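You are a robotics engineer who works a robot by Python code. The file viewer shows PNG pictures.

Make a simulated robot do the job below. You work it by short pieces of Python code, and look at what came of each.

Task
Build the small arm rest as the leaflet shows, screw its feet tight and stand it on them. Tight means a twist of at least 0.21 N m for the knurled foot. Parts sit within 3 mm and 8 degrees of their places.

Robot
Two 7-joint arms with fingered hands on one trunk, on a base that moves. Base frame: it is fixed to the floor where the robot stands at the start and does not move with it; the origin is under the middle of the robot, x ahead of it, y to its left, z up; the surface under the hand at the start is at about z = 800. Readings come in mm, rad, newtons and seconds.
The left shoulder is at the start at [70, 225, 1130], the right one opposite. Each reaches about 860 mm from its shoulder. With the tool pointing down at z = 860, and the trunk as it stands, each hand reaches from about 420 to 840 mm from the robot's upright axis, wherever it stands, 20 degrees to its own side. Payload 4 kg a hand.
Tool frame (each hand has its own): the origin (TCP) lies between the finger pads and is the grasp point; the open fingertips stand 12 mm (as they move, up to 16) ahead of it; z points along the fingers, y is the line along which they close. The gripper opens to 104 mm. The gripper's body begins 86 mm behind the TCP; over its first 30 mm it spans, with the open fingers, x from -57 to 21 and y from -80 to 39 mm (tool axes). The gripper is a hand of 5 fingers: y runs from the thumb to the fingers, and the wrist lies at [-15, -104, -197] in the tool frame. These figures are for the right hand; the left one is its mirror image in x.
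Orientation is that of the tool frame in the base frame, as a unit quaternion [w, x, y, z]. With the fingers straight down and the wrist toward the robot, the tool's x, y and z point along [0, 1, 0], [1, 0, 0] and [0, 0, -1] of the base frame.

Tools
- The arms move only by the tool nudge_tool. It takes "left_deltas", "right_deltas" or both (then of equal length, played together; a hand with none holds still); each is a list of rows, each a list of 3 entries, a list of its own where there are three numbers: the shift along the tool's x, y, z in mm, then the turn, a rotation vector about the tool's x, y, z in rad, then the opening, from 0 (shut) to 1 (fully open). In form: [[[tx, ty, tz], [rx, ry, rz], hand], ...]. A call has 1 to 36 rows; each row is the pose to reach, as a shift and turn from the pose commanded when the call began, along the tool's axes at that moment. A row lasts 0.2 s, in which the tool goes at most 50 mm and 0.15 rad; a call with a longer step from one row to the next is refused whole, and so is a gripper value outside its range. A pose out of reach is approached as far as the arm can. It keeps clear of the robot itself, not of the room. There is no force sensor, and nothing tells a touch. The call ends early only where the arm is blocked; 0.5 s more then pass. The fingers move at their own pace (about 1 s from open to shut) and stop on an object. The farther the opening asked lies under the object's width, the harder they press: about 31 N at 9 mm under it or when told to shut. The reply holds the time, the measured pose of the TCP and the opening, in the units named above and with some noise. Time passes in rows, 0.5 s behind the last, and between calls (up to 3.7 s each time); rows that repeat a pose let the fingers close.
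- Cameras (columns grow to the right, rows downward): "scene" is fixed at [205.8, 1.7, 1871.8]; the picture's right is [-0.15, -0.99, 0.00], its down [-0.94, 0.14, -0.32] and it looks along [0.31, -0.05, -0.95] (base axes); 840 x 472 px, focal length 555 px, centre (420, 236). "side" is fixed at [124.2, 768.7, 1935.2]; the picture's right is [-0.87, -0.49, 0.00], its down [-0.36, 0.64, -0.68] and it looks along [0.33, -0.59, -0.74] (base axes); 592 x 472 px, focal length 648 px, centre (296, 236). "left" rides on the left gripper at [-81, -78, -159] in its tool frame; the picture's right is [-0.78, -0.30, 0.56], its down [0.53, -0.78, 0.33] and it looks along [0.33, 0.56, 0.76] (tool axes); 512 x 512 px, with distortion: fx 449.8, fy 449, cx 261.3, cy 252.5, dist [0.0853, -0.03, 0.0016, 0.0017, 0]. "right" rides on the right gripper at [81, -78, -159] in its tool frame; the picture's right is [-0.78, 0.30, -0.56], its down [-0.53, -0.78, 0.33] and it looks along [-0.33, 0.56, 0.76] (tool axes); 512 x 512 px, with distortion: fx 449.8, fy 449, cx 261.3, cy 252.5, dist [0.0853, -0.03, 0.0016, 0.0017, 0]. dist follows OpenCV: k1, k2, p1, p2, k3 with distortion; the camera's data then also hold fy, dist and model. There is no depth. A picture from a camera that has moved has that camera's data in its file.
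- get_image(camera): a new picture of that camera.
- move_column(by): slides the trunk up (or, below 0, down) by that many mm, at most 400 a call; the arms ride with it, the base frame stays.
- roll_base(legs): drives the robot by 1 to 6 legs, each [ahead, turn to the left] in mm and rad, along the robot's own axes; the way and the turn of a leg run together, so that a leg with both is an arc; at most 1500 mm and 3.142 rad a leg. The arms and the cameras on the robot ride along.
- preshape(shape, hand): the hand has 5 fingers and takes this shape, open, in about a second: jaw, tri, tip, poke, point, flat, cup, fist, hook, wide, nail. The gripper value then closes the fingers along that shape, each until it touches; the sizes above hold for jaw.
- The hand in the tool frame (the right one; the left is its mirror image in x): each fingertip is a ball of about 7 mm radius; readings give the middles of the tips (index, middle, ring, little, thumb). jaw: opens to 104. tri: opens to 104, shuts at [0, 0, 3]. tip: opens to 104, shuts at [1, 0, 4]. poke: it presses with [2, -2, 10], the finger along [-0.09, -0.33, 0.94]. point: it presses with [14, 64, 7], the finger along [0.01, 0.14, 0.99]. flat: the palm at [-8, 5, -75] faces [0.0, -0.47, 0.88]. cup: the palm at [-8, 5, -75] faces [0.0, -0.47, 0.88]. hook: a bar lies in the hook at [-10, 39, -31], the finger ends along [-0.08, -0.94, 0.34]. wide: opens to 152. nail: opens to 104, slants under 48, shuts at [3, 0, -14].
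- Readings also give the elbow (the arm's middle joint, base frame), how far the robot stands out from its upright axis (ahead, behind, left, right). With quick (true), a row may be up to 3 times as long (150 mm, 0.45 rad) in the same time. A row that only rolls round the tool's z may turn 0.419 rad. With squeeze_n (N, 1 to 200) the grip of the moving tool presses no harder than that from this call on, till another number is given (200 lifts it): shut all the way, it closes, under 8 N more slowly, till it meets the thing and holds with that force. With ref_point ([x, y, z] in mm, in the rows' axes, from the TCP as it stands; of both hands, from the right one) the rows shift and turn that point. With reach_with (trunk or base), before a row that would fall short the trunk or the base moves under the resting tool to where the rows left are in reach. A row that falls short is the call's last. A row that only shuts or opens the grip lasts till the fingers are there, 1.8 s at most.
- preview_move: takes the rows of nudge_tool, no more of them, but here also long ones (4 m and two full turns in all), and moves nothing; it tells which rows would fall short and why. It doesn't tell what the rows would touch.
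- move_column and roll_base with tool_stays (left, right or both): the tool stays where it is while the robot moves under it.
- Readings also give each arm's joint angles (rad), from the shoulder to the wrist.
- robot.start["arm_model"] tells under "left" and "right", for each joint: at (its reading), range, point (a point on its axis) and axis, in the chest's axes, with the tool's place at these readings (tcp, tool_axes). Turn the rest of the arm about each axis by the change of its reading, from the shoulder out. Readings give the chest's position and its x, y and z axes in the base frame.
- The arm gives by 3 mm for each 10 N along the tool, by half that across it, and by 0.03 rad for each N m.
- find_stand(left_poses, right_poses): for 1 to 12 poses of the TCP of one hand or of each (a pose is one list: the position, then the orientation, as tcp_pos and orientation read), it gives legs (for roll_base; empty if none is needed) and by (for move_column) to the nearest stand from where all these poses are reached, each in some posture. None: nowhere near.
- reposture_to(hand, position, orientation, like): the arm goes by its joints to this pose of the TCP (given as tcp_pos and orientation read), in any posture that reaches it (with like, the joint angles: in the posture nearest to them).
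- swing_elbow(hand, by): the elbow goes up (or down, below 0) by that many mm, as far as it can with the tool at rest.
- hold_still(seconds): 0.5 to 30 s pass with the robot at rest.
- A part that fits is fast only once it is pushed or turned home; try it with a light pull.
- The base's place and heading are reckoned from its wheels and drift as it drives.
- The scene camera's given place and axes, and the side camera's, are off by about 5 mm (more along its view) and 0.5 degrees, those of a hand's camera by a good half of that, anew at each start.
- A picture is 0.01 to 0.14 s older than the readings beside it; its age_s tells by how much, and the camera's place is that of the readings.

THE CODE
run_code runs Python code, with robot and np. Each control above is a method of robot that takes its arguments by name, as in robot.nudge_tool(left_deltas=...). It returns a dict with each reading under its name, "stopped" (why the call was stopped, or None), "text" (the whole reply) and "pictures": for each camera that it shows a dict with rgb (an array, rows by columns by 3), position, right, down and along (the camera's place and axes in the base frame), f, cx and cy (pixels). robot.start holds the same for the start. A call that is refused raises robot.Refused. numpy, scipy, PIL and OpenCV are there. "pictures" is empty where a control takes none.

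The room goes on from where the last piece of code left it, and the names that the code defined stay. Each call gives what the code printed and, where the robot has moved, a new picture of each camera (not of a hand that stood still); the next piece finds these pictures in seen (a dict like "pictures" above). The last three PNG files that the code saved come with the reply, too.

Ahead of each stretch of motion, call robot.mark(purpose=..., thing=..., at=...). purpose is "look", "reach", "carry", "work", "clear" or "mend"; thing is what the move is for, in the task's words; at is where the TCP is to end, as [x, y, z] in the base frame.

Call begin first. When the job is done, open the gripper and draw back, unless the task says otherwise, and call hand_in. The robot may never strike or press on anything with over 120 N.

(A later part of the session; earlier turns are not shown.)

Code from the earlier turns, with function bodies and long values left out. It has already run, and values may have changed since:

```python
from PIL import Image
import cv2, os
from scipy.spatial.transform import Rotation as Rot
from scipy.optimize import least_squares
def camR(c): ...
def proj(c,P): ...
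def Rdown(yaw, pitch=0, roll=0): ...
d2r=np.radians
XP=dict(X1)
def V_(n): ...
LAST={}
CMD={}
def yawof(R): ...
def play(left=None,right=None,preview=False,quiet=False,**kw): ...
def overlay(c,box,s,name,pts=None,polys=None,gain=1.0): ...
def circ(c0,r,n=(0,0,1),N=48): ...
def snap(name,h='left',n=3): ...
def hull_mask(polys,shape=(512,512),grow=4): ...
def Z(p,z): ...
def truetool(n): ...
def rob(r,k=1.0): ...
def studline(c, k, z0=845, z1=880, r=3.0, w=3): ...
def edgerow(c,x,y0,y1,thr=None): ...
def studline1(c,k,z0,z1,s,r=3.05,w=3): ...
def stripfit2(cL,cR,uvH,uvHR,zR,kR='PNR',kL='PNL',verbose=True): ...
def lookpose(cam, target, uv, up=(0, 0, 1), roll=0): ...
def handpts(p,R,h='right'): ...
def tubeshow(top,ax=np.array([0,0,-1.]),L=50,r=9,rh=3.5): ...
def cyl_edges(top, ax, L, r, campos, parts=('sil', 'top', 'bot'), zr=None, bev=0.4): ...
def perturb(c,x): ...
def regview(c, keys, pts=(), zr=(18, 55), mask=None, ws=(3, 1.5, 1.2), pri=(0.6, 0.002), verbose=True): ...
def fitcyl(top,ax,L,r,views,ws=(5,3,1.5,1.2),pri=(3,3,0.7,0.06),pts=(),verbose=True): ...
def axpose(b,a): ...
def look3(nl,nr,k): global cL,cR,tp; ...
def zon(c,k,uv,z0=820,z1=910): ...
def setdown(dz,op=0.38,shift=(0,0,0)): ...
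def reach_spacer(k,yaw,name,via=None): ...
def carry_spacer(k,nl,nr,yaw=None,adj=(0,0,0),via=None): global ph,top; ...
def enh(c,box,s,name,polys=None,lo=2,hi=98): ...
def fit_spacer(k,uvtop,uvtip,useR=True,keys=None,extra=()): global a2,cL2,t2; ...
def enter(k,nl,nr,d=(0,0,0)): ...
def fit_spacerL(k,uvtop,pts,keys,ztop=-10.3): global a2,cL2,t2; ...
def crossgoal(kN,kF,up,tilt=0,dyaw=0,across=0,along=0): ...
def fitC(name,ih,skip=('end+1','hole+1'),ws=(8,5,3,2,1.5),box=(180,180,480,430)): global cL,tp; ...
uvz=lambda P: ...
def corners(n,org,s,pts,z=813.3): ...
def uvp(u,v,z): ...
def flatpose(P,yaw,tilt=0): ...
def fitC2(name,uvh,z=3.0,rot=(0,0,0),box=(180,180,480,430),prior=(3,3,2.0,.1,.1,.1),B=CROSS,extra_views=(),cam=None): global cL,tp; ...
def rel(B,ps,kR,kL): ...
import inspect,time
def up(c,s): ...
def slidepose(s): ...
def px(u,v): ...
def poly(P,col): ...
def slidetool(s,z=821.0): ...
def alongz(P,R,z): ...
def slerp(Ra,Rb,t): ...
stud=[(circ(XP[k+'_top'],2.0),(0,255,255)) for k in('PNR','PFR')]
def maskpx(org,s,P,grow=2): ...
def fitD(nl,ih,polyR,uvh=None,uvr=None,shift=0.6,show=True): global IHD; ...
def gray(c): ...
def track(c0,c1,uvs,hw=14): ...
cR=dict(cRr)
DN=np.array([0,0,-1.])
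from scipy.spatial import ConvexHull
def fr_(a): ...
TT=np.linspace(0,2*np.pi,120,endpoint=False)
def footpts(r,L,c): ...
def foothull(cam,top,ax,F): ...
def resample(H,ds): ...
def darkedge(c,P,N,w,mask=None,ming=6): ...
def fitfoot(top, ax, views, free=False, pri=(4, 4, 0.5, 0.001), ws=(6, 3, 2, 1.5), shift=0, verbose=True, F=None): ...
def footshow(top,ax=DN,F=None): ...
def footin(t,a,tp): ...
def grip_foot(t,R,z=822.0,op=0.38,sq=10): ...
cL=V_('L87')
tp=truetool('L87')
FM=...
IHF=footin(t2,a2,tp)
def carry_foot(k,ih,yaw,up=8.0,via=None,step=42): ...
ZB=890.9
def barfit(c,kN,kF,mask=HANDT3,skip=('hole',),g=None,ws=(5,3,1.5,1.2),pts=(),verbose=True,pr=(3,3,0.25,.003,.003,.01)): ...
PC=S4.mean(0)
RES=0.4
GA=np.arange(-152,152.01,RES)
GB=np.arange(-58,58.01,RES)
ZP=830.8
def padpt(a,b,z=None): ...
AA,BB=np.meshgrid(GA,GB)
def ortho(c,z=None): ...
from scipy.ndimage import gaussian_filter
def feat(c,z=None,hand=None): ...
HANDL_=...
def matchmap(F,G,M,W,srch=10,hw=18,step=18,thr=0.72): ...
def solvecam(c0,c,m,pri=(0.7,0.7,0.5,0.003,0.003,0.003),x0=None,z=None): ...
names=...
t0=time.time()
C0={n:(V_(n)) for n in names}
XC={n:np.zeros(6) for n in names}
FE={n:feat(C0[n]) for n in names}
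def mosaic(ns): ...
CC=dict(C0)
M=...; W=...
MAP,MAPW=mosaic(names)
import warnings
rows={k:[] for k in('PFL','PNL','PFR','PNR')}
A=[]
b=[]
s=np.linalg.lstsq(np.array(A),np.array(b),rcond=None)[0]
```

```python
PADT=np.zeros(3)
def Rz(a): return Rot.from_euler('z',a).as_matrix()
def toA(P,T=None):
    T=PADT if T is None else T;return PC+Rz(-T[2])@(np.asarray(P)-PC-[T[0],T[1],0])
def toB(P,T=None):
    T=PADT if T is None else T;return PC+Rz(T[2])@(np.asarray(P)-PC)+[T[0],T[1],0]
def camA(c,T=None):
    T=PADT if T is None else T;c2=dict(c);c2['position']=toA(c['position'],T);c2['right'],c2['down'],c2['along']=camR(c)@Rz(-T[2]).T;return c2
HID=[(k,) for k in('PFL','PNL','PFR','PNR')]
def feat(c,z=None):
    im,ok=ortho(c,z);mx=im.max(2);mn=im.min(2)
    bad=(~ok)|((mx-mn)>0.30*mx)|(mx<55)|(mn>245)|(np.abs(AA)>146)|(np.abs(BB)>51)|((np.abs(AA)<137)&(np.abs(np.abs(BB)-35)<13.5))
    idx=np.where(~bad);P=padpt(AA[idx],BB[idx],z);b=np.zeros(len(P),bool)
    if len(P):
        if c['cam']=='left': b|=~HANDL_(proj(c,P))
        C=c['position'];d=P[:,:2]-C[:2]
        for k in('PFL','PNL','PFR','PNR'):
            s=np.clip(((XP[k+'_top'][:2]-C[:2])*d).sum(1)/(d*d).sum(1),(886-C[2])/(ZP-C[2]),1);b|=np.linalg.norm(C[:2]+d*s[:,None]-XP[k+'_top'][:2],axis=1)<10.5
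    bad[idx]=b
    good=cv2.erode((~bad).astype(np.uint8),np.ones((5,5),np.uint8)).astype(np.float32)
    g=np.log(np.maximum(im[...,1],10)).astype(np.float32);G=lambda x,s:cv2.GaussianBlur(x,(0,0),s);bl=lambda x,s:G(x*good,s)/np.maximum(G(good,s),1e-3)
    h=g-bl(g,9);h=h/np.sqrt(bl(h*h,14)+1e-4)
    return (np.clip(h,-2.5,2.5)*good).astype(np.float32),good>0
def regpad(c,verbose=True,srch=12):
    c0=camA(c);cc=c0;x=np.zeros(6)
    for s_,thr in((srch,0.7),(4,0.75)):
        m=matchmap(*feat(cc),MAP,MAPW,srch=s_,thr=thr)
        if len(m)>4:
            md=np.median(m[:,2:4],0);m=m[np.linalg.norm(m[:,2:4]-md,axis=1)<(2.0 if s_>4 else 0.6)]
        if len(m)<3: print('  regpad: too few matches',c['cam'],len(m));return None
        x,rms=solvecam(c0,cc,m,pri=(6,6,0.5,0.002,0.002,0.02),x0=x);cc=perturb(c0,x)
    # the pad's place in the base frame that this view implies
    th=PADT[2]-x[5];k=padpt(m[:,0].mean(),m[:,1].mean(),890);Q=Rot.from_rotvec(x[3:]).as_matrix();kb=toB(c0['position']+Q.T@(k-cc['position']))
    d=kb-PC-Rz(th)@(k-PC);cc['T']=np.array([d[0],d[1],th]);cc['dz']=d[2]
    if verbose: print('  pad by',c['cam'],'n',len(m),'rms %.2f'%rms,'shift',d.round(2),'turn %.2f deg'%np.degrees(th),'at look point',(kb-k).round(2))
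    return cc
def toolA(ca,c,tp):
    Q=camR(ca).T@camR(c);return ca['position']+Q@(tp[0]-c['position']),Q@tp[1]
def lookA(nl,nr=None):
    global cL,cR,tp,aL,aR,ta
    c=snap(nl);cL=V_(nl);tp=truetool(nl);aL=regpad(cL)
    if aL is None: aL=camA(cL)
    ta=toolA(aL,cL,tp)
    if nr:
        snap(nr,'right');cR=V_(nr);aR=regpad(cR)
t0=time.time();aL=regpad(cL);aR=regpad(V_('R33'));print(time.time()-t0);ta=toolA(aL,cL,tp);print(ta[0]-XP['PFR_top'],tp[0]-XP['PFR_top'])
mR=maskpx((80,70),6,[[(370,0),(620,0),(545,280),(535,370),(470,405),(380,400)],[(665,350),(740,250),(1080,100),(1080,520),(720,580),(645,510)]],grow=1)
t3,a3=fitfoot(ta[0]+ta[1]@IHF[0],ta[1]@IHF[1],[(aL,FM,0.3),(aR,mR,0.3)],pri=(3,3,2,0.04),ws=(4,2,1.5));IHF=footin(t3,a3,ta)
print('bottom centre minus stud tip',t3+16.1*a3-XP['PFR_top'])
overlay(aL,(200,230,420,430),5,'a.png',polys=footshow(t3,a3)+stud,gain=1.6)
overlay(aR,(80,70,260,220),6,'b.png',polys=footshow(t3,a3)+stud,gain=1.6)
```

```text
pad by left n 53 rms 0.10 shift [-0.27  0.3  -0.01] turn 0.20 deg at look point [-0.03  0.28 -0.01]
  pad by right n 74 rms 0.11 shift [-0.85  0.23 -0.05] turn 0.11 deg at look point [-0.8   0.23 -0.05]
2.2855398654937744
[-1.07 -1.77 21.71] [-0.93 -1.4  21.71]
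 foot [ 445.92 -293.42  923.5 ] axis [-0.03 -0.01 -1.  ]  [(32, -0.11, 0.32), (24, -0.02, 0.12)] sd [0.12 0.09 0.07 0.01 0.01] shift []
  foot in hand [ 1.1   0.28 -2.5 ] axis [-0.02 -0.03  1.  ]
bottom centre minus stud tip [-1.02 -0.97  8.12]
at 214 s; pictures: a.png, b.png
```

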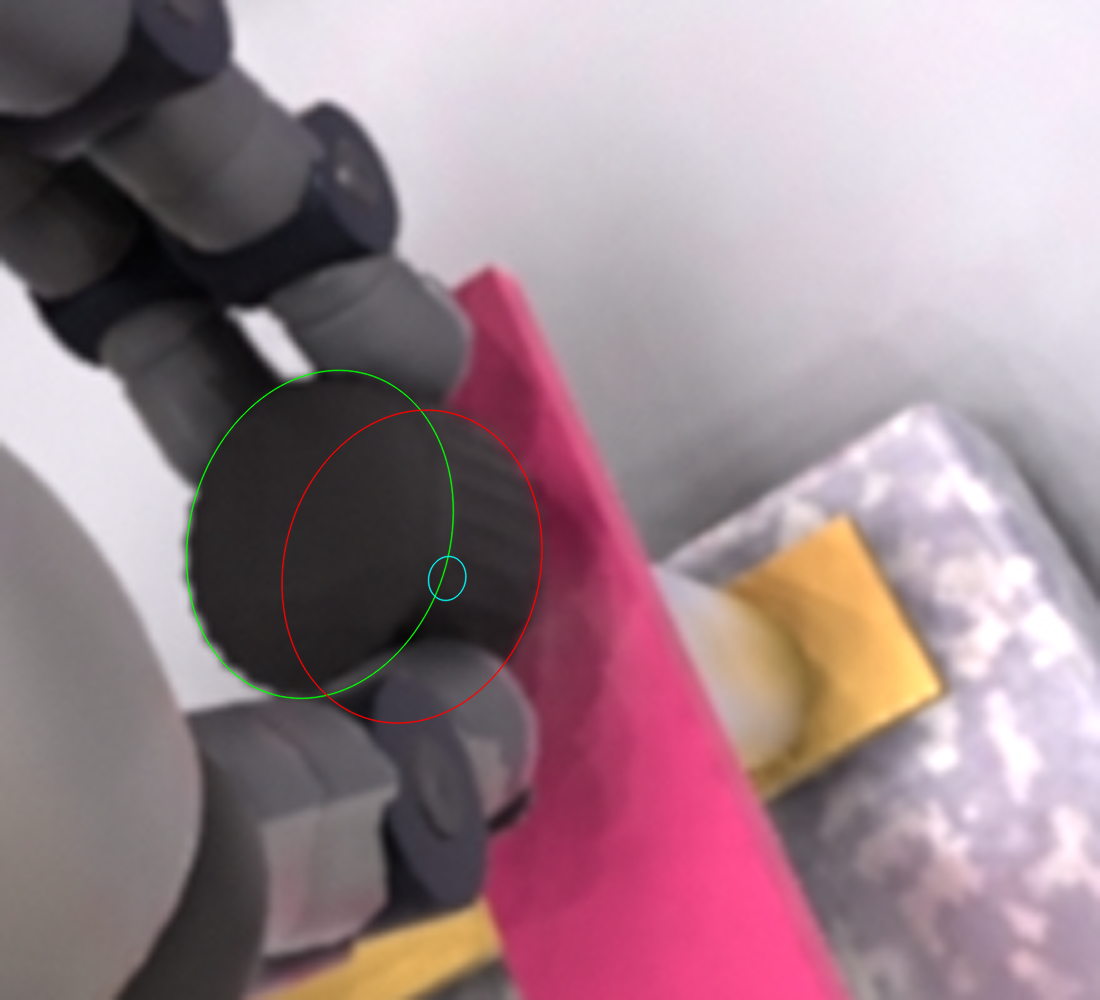

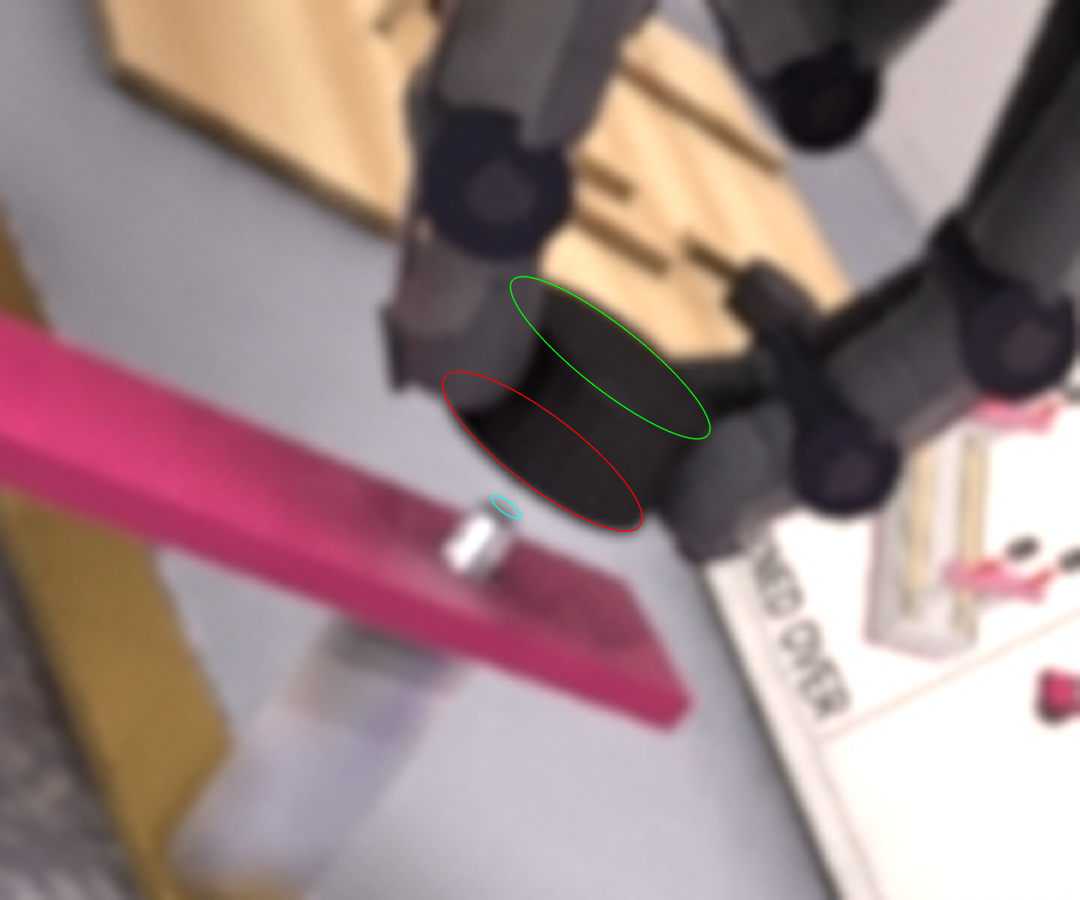

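```python
PADT=np.array([-0.4,0.2,d2r(0.12)])
def footmask(c,top,tool,grow=2,op=None):
    # hides the left hand's fingertips and last links in a view, from the tip readings
    p,R=tool;tips=np.array(LAST['left_fingertips']);polys=[]
    for i,(rad,back) in zip((0,1,4),((9,[0,14,-22]),(9,[0,14,-22]),(11.5,[0,-8,-26]))):
        T=p+R@tips[i];B=T+R@np.array(back,float)
        pts=np.vstack([proj(c,X+rad*(np.outer(np.cos(TT[::6]),c['right'])+np.outer(np.sin(TT[::6]),c['down']))) for X in(T,B)])
        polys.append(pts[ConvexHull(pts).vertices])
    return hull_mask(polys,grow=grow)
def measfoot(k,ih=None,top=None,held=True,right=True,show=True,pri=(3,3,3,0.03)):
    global IHF,FTOP
    if top is None: t,a=ta[0]+ta[1]@IHF[0],ta[1]@IHF[1]
    else: t,a=top,DN
    mL=FM if held else footmask(aL,t,ta)
    vs=[(aL,mL,0.3)]+([(aR,footmask(aR,t,ta),0.3)] if right else [])
    t,a=fitfoot(t,a,vs,pri=pri,ws=(5,3,2,1.5));ih=footin(t,a,ta);FTOP=t
    if held: IHF=ih
    print('  bottom centre minus stud tip',t+16.1*a-XP[k+'_top'],' gap to bar %.2f'%(t[2]-16.1-ZB))
    if show:
        st_=[(circ(XP[k+'_top'],2.0),(0,255,255))];u=proj(aL,t)[0].astype(int);ims=[overlay(aL,(u[0]-70,u[1]-80,u[0]+90,u[1]+80),5,None,polys=footshow(t,a)+st_,gain=1.6)]
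        if right:
            u=proj(aR,t)[0].astype(int);x0=max(0,u[0]-55);y0=max(0,u[1]-40);ims.append(overlay(aR,(x0,y0,x0+100,y0+100),8,None,polys=footshow(t,a)+st_,gain=1.6))
        Image.fromarray(np.hstack(ims)).save('a.png')
    return t,a
d=XP['PFR_top']-(t3+16.1*a3);p0,R0=CMD['left'];dz=d[2]-2.5
ps=[(p0+[d[0]*f,d[1]*f,dz*g_],R0,0.0) for f,g_ in[(.7,.25),(1,.55),(1,.8),(1,1)]]
r=play(left=ps,squeeze_n=10)
lookA('L89','R34');print('tool',ta[0]-XP['PFR_top'],LAST['left_fingertips']);measfoot('PFR');
```

```text
t 215.1 stopped None chest [79.4, 141.4, 1180.5]
left [ 447.2 -295.1  911.8] yaw -10.23 zaxis [ 0.006 -0.001 -1.   ] err [ 0.26 -1.86  0.1 ] [-0.0005 -0.0056 -0.004 ] w 19.0 elbow [488.9, 9.9, 1146.4] q [1.47, -0.094, -1.676, 1.299, 0.895, -1.698, 1.943]
  pad by left n 48 rms 0.13 shift [ 0.14 -0.41 -0.39] turn 0.16 deg at look point [ 0.35 -0.42 -0.39]
  pad by right n 56 rms 0.10 shift [-0.89  0.18 -0.36] turn 0.14 deg at look point [-0.85  0.18 -0.36]
tool [-0.2  -1.87 12.28] [[-8.9, 15.1, 4.4], [8.2, 15.8, 4.1], [25.1, -4.9, -66.6], [37.4, -6.2, -71.5], [-0.4, -19.2, 2.9]]
 foot [ 446.91 -293.52  914.36] axis [-0.03 -0.   -1.  ]  [(21, 0.13, 0.37), (12, -0.05, 0.13)] sd [0.16 0.11 0.11 0.02 0.01] shift []
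  foot in hand [ 1.12  0.4  -2.79] axis [-0.01 -0.04  1.  ]
  bottom centre minus stud tip [-0.15 -0.85 -1.02]  gap to bar 7.36
at 215 s; pictures: scene, left, side, a.png
```

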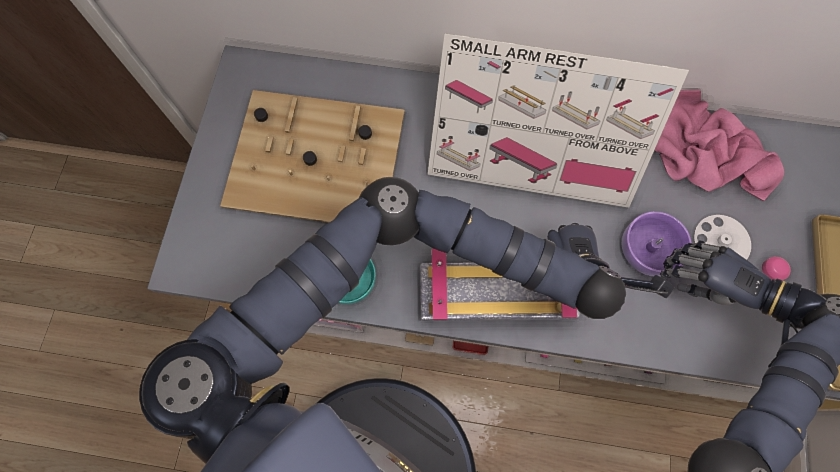

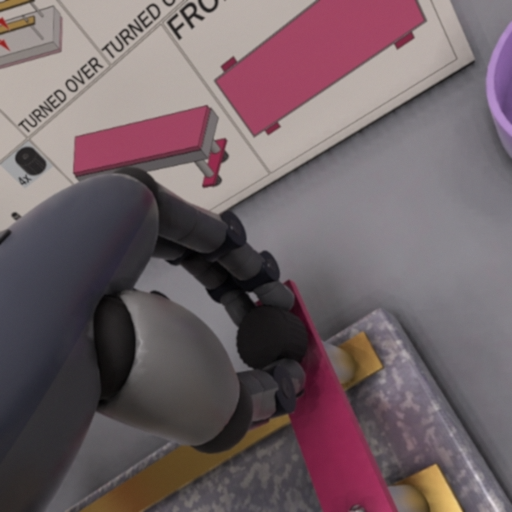

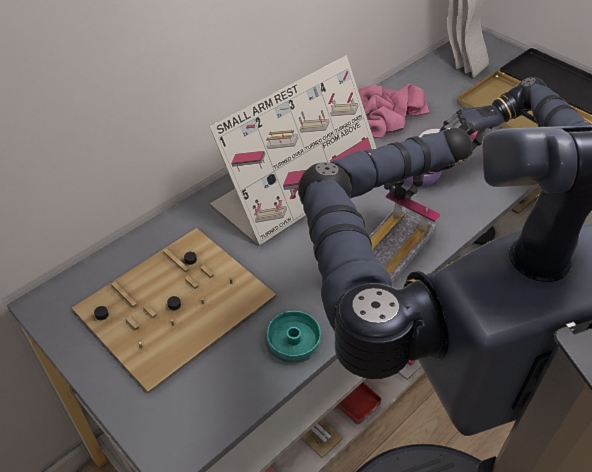

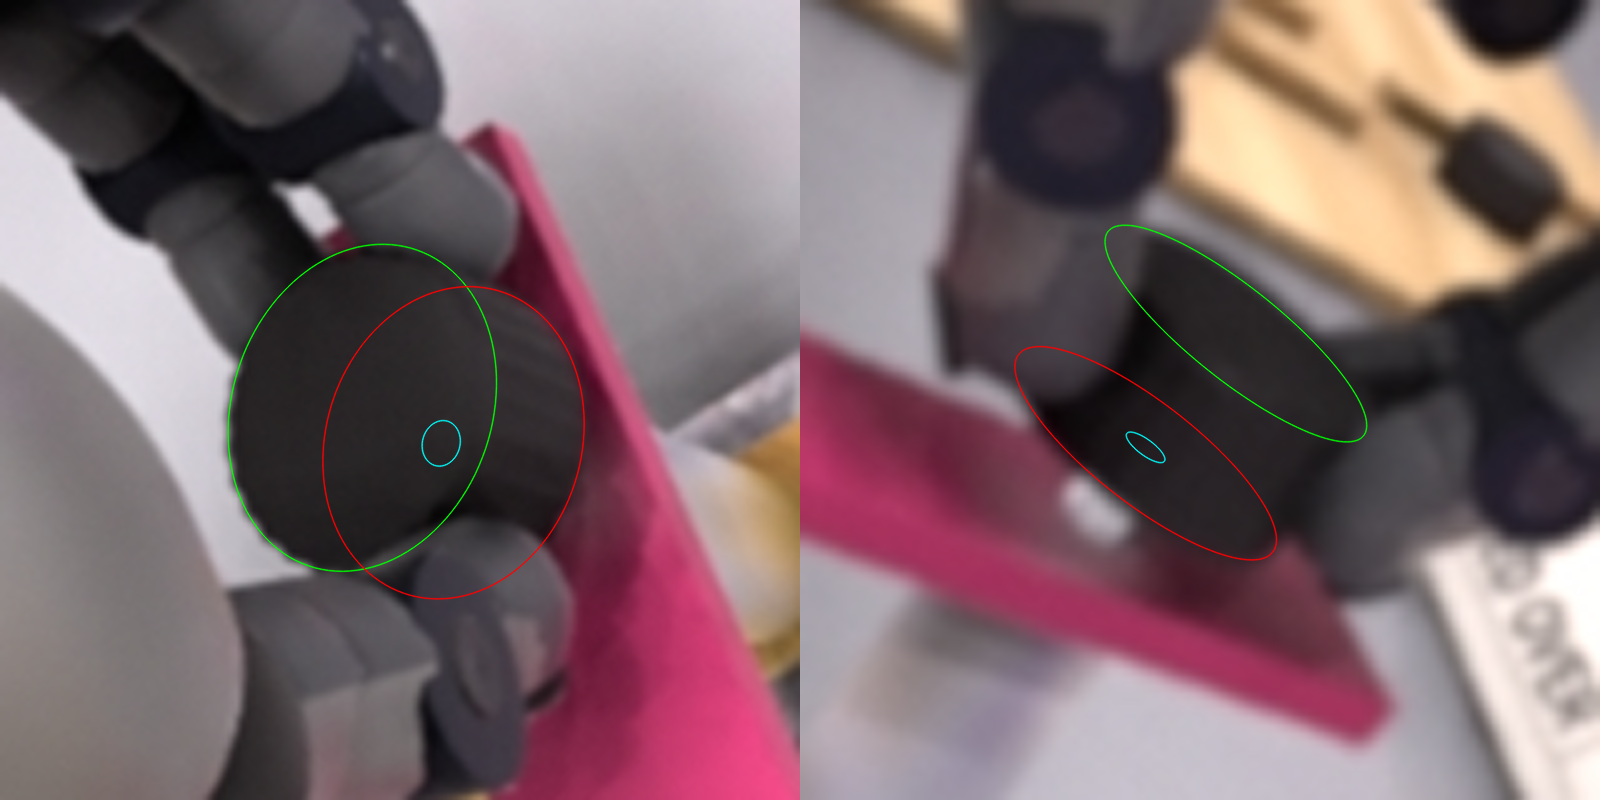

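```python
def ease(n):
    w=np.ones(n)
    if n>=4: w[0]=.55;w[-1]=.5
    return np.cumsum(w)/w.sum()
def turnrows(y0,y1,cen0,cen1,z0,z1,off,op,step=0.148,n=None):
    # the tool point off=(x,y) stays on the line from cen0 to cen1
    if n is None:
        n=1
        while np.diff(np.r_[0,ease(n)]).max()*abs(d2r(y1-y0))>step: n+=1
    out=[]
    for f in ease(n):
        R=Rdown(d2r(y0+(y1-y0)*f));c_=np.array(cen0)[:2]*(1-f)+np.array(cen1)[:2]*f
        out.append((np.r_[c_,z0+(z1-z0)*f]-R@np.r_[off,0],R,op))
    return out
p0,R0=CMD['left'];off=np.array([0.9,0.0]);cen0=p0+R0@np.r_[off,0];S=toB(XP['PFR_top']);print('cmd centre minus stud',cen0-S)
cenA=cen0+[0.1,0.7,0];cenB=S+[1.0,1.6,0]
ps=turnrows(-10,-90,cenA,cenB,p0[2]-1.0,p0[2]-2.0,off,0.0);print(len(ps))
robot.mark(purpose='work',thing='knurled foot',at=Z(S,910).tolist())
r=play(left=ps,squeeze_n=10)
lookA('L90','R35');print('tool',ta[0]-XP['PFR_top'],yawof(ta[1]),LAST['left_fingertips']);measfoot('PFR');
```

```text
cmd centre minus stud [ 0.71  0.08 12.41]
11
t 217.9 stopped None chest [80.4, 141.3, 1182.5]
left [ 447.  -292.   910.3] yaw -89.77 zaxis [ 0.002  0.    -1.   ] err [ 0.52 -1.17  0.6 ] [ 0.    -0.002  0.004] w 19.1 elbow [566.2, 101.9, 1146.1] q [1.457, 0.265, -1.651, 1.518, 1.145, -0.88, 0.55]
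  pad by left n 48 rms 0.12 shift [ 0.46 -0.03  0.3 ] turn 0.30 deg at look point [ 0.86 -0.08  0.3 ]
  pad by right n 83 rms 0.12 shift [0.24 0.62 0.3 ] turn 0.30 deg at look point [0.36 0.62 0.3 ]
tool [-1.38  0.34  9.93] -90.16410816946863 [[-8.9, 15.1, 4.4], [9.3, 16.4, 3.0], [25.1, -4.9, -66.6], [37.4, -6.2, -71.5], [-1.2, -18.8, 3.1]]
 foot [ 446.05 -292.19  912.01] axis [-0.01  0.   -1.  ]  [(28, -0.08, 0.31), (8, -0.12, 0.16)] sd [0.16 0.22 0.14 0.01 0.02] shift []
  foot in hand [ 0.9  -0.14 -2.79] axis [-0.01 -0.    1.  ]
  bottom centre minus stud tip [-0.55  0.54 -3.38]  gap to bar 5.01
at 218 s; pictures: scene, left, side, a.png
```

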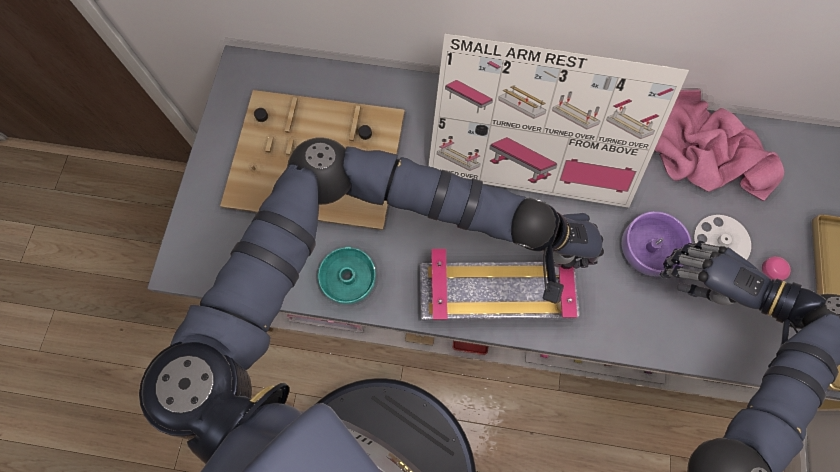

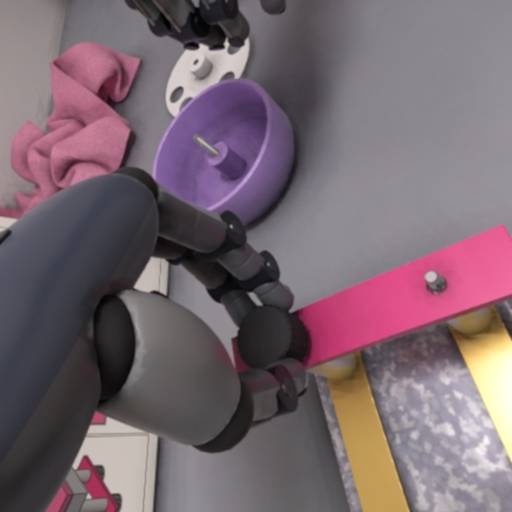

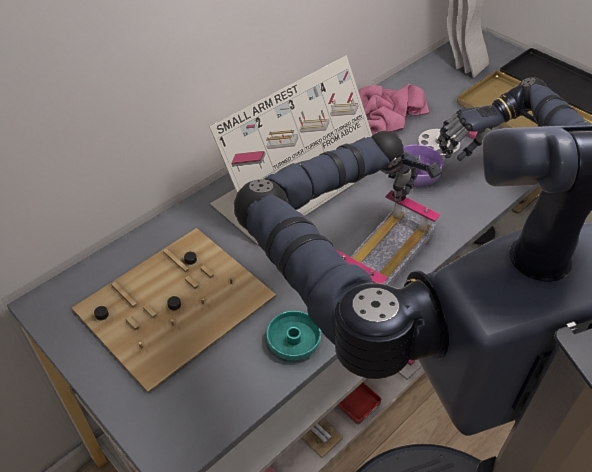

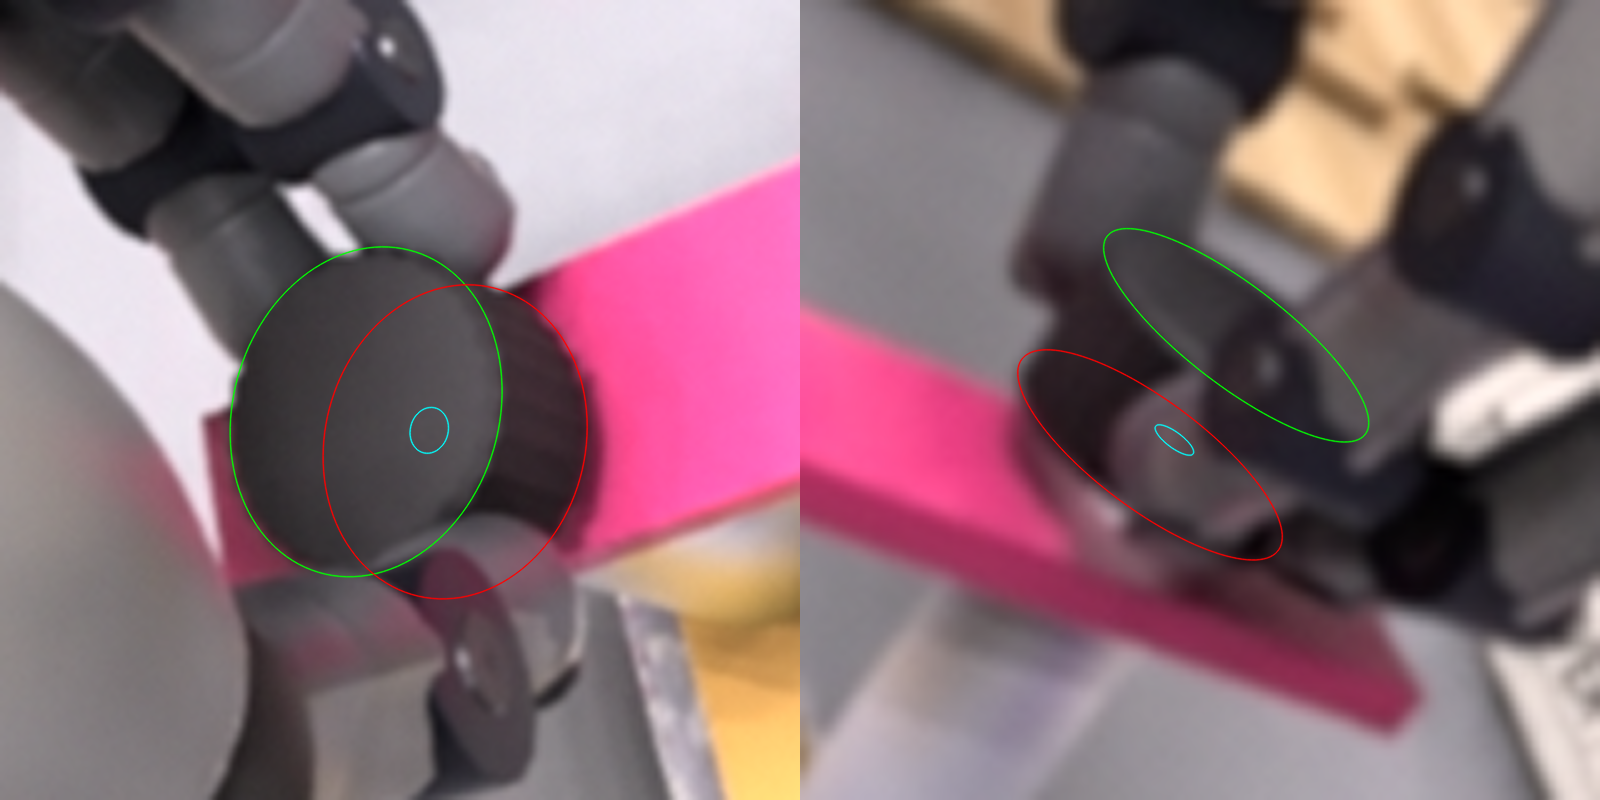

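```python
PADT=(aL['T']+aR['T'])/2
p0,R0=CMD['left'];off=np.array([0.9,-0.1]);cen0=p0+R0@np.r_[off,0];S=toB(XP['PFR_top']);print('cmd centre minus stud',cen0-S)
ps=turnrows(-90,-165,cen0+[0.3,-0.3,0],cen0+[0.3,-0.3,0],p0[2]-1.0,p0[2]-2.5,off,0.0)
r=play(left=ps,preview=True)
if 'every row is in reach' in r['text']:
    r=play(left=ps,squeeze_n=10)
    lookA('L91','R36');print('tool',ta[0]-XP['PFR_top'],yawof(ta[1]),LAST['left_fingertips']);measfoot('PFR');
```

```text
cmd centre minus stud [-0.12  1.54 10.41]
10 rows: every row is in reach
left fingertips at the last pose, as now bent (base frame): [[430.0, -286.0, 903.0], [434.0, -304.0, 904.0], [458.0, -314.0, 973.0], [463.0, -325.0, 978.0], [465.0, -285.0, 904.0]]
t 220.3 stopped None chest [79.7, 141.4, 1180.5]
left [ 446.4 -292.   908.1] yaw -165.14 zaxis [ 0.002  0.003 -1.   ] err [-0.95 -1.81  0.9 ] [ 0.0032 -0.0024 -0.0024] w 19.5 elbow [503.5, 28.3, 1119.2] q [1.372, -0.031, -1.395, 0.735, 1.944, -1.452, -1.454]
  pad by left n 31 rms 0.17 shift [-0.14 -0.01  0.27] turn 0.36 deg at look point [ 0.51 -0.1   0.27]
  pad by right n 83 rms 0.12 shift [0.5  0.71 0.08] turn 0.33 deg at look point [0.65 0.71 0.08]
tool [-0.3   1.41  8.43] -165.50069929923288 [[-8.9, 15.1, 4.4], [8.5, 16.8, 2.6], [25.1, -4.9, -66.6], [37.4, -6.2, -71.5], [-0.7, -17.9, 3.0]]
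 foot [ 446.26 -292.32  910.12] axis [-0.01 -0.02 -1.  ]  [(28, -0.0, 0.38), (8, 0.05, 0.18)] sd [0.18 0.12 0.14 0.02 0.02] shift []
  foot in hand [ 1.02  0.23 -2.4 ] axis [0.02 0.02 1.  ]
  bottom centre minus stud tip [-0.45 -0.04 -5.26]  gap to bar 3.12
at 220 s; pictures: scene, left, side, a.png
```

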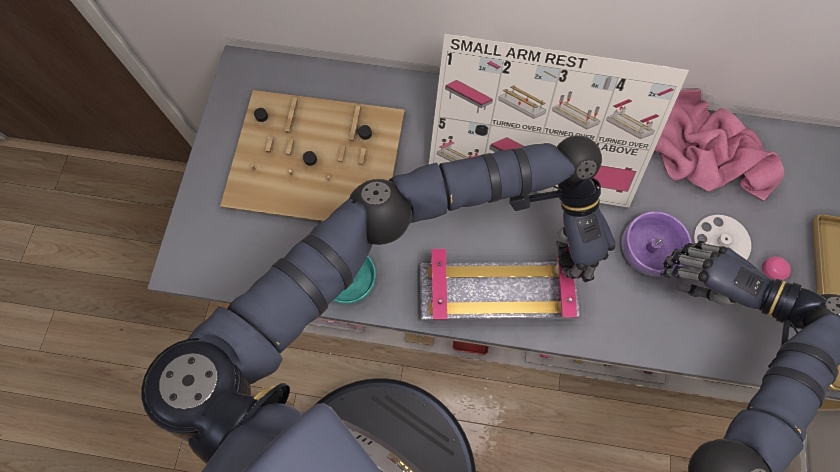

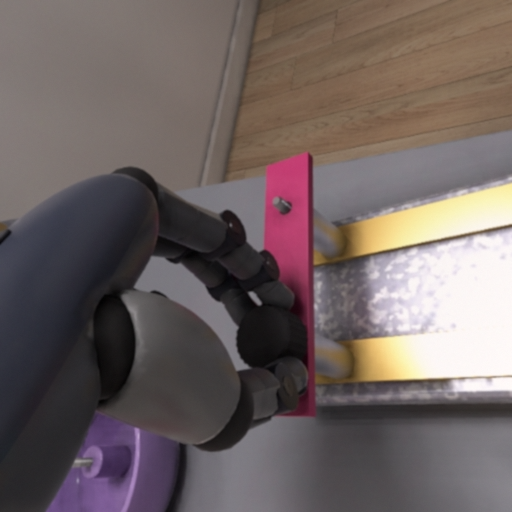

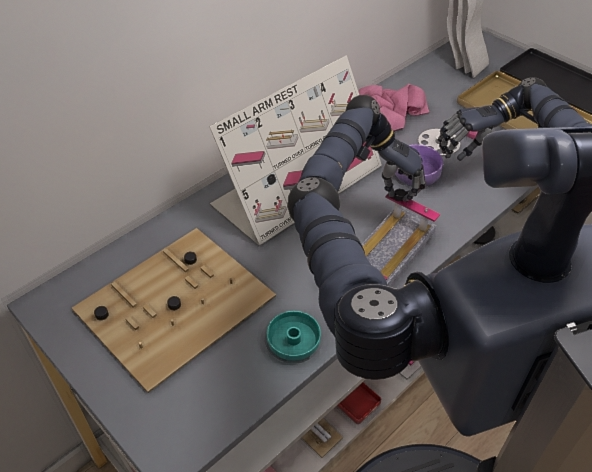

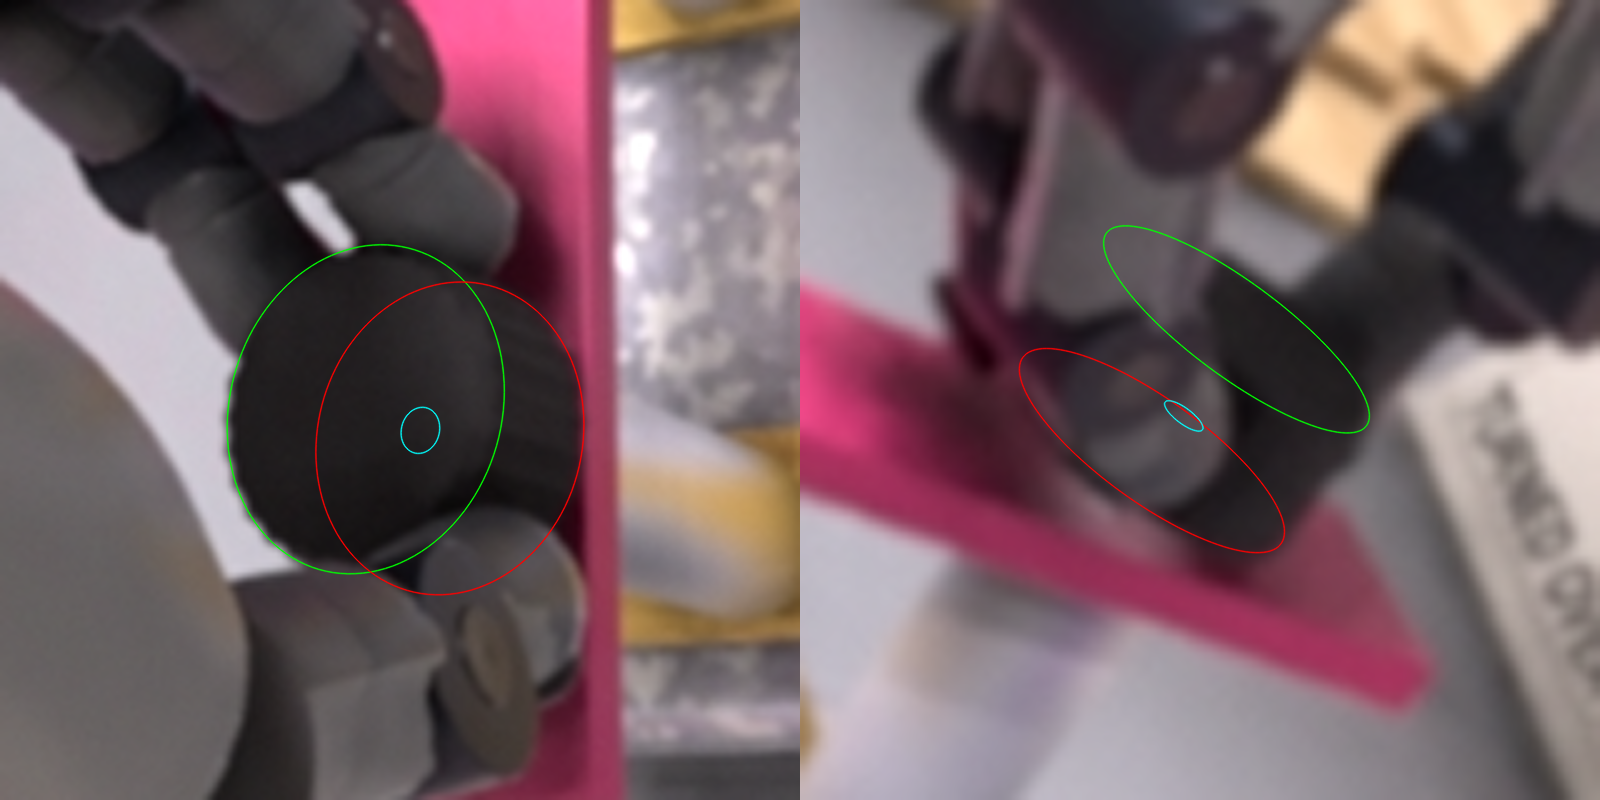

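```python
PADT=(aL['T']+aR['T'])/2;S=toB(XP['PFR_top'])
p0,R0=CMD['left'];cen0=p0+R0@np.r_[off,0];print('cmd centre minus stud',cen0-S)
ps=[(p0,R0,0.42)]+turnrows(-165,5,cen0,S+[0.3,0.8,0],p0[2]+0.5,908.0,off,0.42,step=0.33);print(len(ps))
r=play(left=ps,preview=True)
if 'every row is in reach' in r['text']:
    r=play(left=ps,squeeze_n=10)
    lookA('L92','R37');print('tool',ta[0]-XP['PFR_top'],yawof(ta[1]),LAST['left_fingertips']);measfoot('PFR',top=FTOP,held=False);
```

```text
cmd centre minus stud [0.25 1.17 7.91]
11
11 rows: every row is in reach
left fingertips at the last pose, as now bent (base frame): [[463.0, -301.0, 904.0], [464.0, -284.0, 905.0], [441.0, -268.0, 974.0], [439.0, -257.0, 979.0], [430.0, -295.0, 905.0]]
t 224.3 stopped None chest [81.2, 141.8, 1179.8]
left [ 448.4 -292.   908.2] yaw 4.94 zaxis [ 0.  0. -1.] err [0.49 0.29 0.2 ] [ 0.     0.    -0.001] w 43.6 elbow [468.7, -2.2, 1123.4] q [1.396, -0.175, -1.576, 1.147, 0.843, -1.859, 2.065]
  pad by left n 85 rms 0.10 shift [1.4  1.09 0.58] turn 0.35 deg at look point [1.5  1.06 0.58]
  pad by right n 57 rms 0.13 shift [0.56 1.18 0.4 ] turn 0.39 deg at look point [0.56 1.19 0.4 ]
tool [-0.   -0.92  8.76] 4.555664889317213 [[-9.7, 29.0, 3.9], [7.9, 28.7, 4.0], [24.7, -6.8, -54.3], [36.8, -7.9, -61.7], [-0.1, -30.2, 2.6]]
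 foot [ 446.37 -292.6   910.39] axis [-0.02 -0.02 -1.  ]  [(70, 0.02, 0.39), (22, -0.02, 0.23)] sd [0.08 0.1  0.09 0.01 0.01] shift []
  foot in hand [ 1.   -0.07 -2.35] axis [-0.02 -0.02  1.  ]
  bottom centre minus stud tip [-0.44 -0.28 -4.99]  gap to bar 3.39
at 224 s; pictures: scene, left, side, a.png
```

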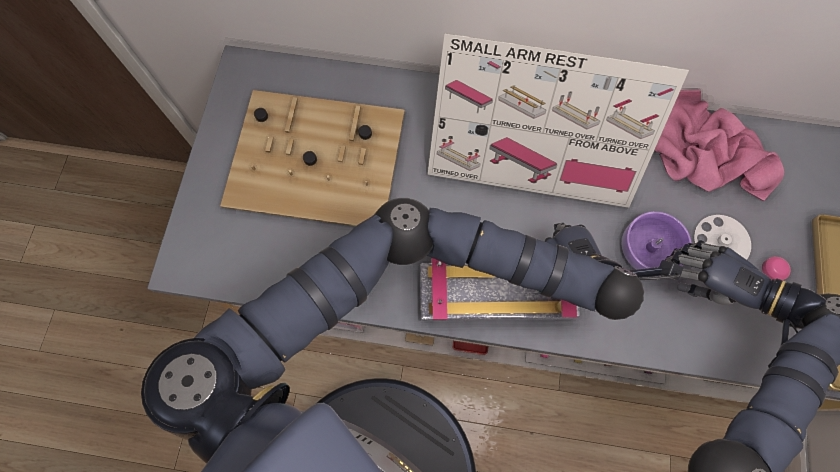

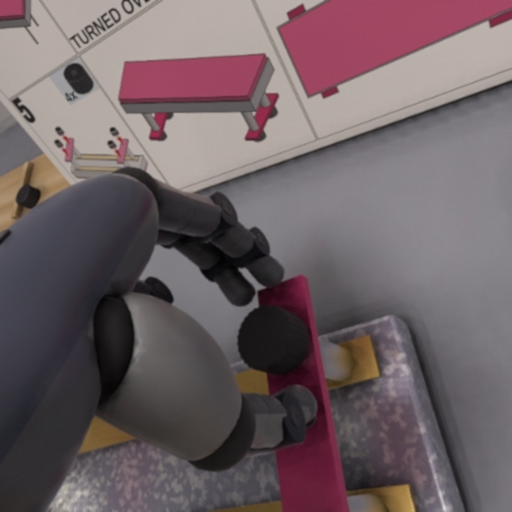

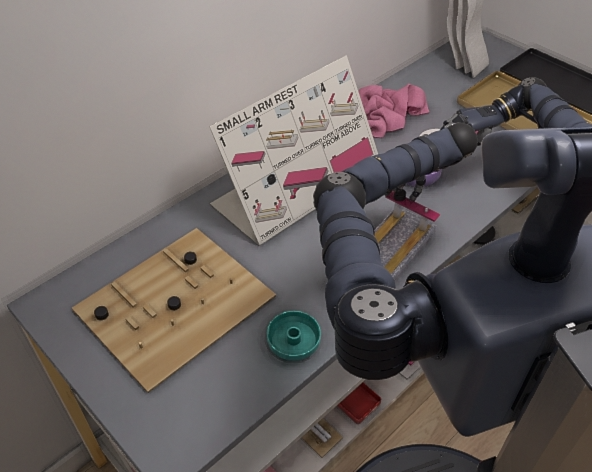

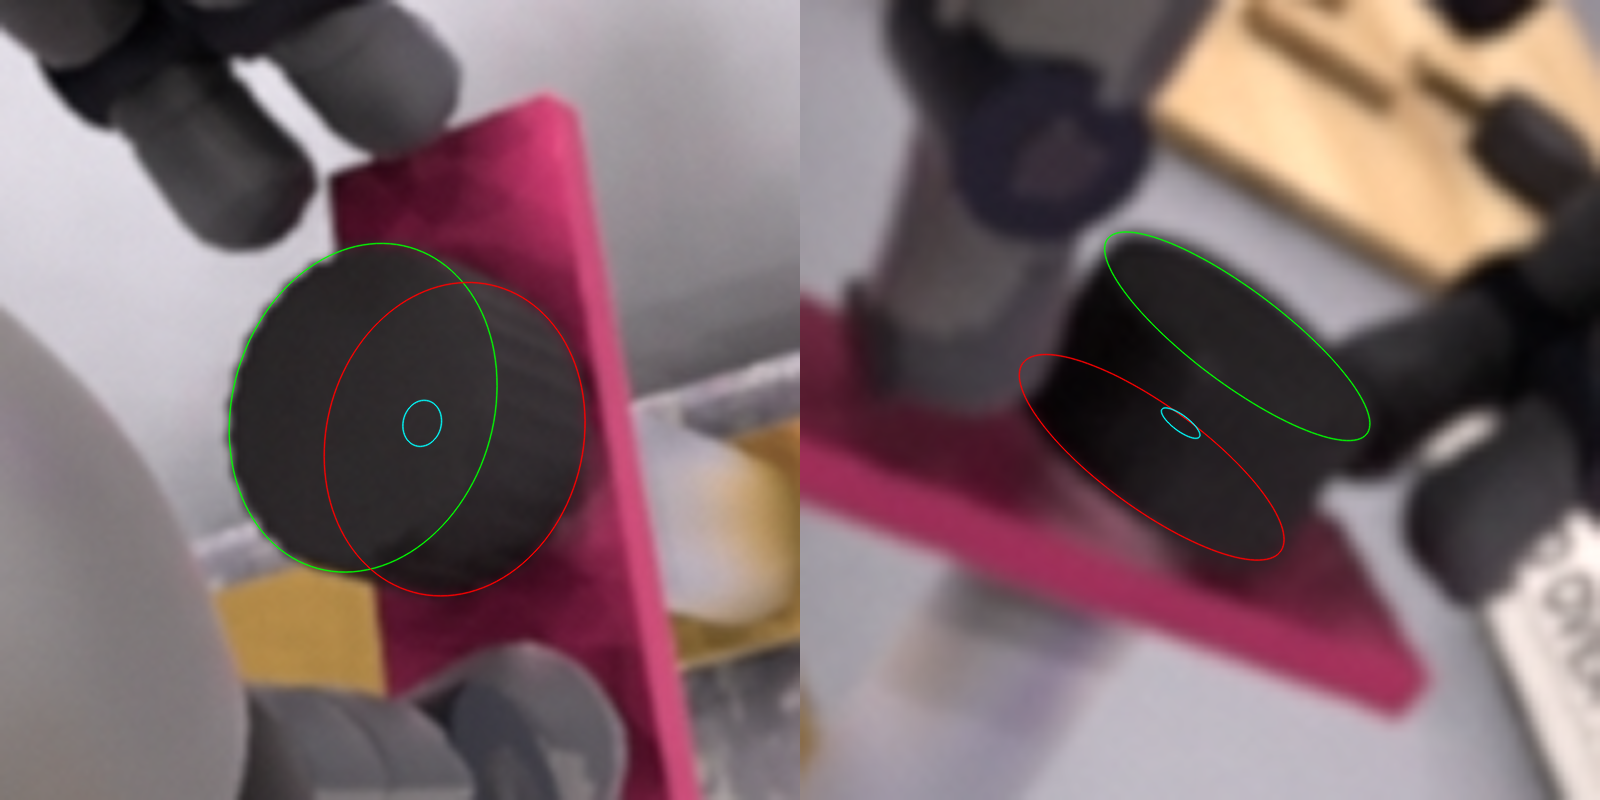

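```python
R37=aR;t37=FTOP.copy()
p0,R0=CMD['left'];cenS=p0+R0@np.r_[off,0];print(cenS)
ps=[(p0,R0,0.0)]+turnrows(5,-168,cenS,cenS+[0,0.5,0],p0[2]-1.0,p0[2]-1.8,off,0.0,step=0.25);print(len(ps))
r=play(left=ps,squeeze_n=10)
lookA('L93','R38');print('tool',ta[0]-XP['PFR_top'],yawof(ta[1]),LAST['left_fingertips']);measfoot('PFR');
```

```text
[ 447.73 -291.4   908.  ]
15
t 228.7 stopped None chest [79.0, 141.2, 1182.3]
left [ 446.6 -290.3  907.5] yaw -167.91 zaxis [-0.007 -0.002 -1.   ] err [-0.84 -0.25  1.3 ] [-0.0021  0.0069  0.0016] w 17.8 elbow [495.2, 23.5, 1117.0] q [1.365, -0.059, -1.377, 0.682, 1.934, -1.491, -1.52]
  pad by left n 30 rms 0.17 shift [0.01 0.72 0.14] turn 0.11 deg at look point [0.2  0.69 0.14]
  pad by right n 85 rms 0.12 shift [-0.47  1.06  0.32] turn 0.28 deg at look point [-0.34  1.06  0.32]
tool [-0.83  0.8   7.43] -168.04899904231212 [[-8.8, 15.1, 4.7], [9.8, 16.0, 3.4], [25.7, -4.8, -64.5], [36.4, -5.9, -70.5], [1.0, -18.9, 2.9]]
 foot [ 446.17 -292.24  909.27] axis [-0.01 -0.05 -1.  ]  [(28, 0.01, 0.31), (4, 0.22, 0.32)] sd [0.23 0.17 0.21 0.03 0.02] shift []
  foot in hand [ 0.45 -0.37 -2.55] axis [0.04 0.02 1.  ]
  bottom centre minus stud tip [-0.61 -0.32 -6.1 ]  gap to bar 2.27
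at 229 s; pictures: scene, left, side, a.png
```

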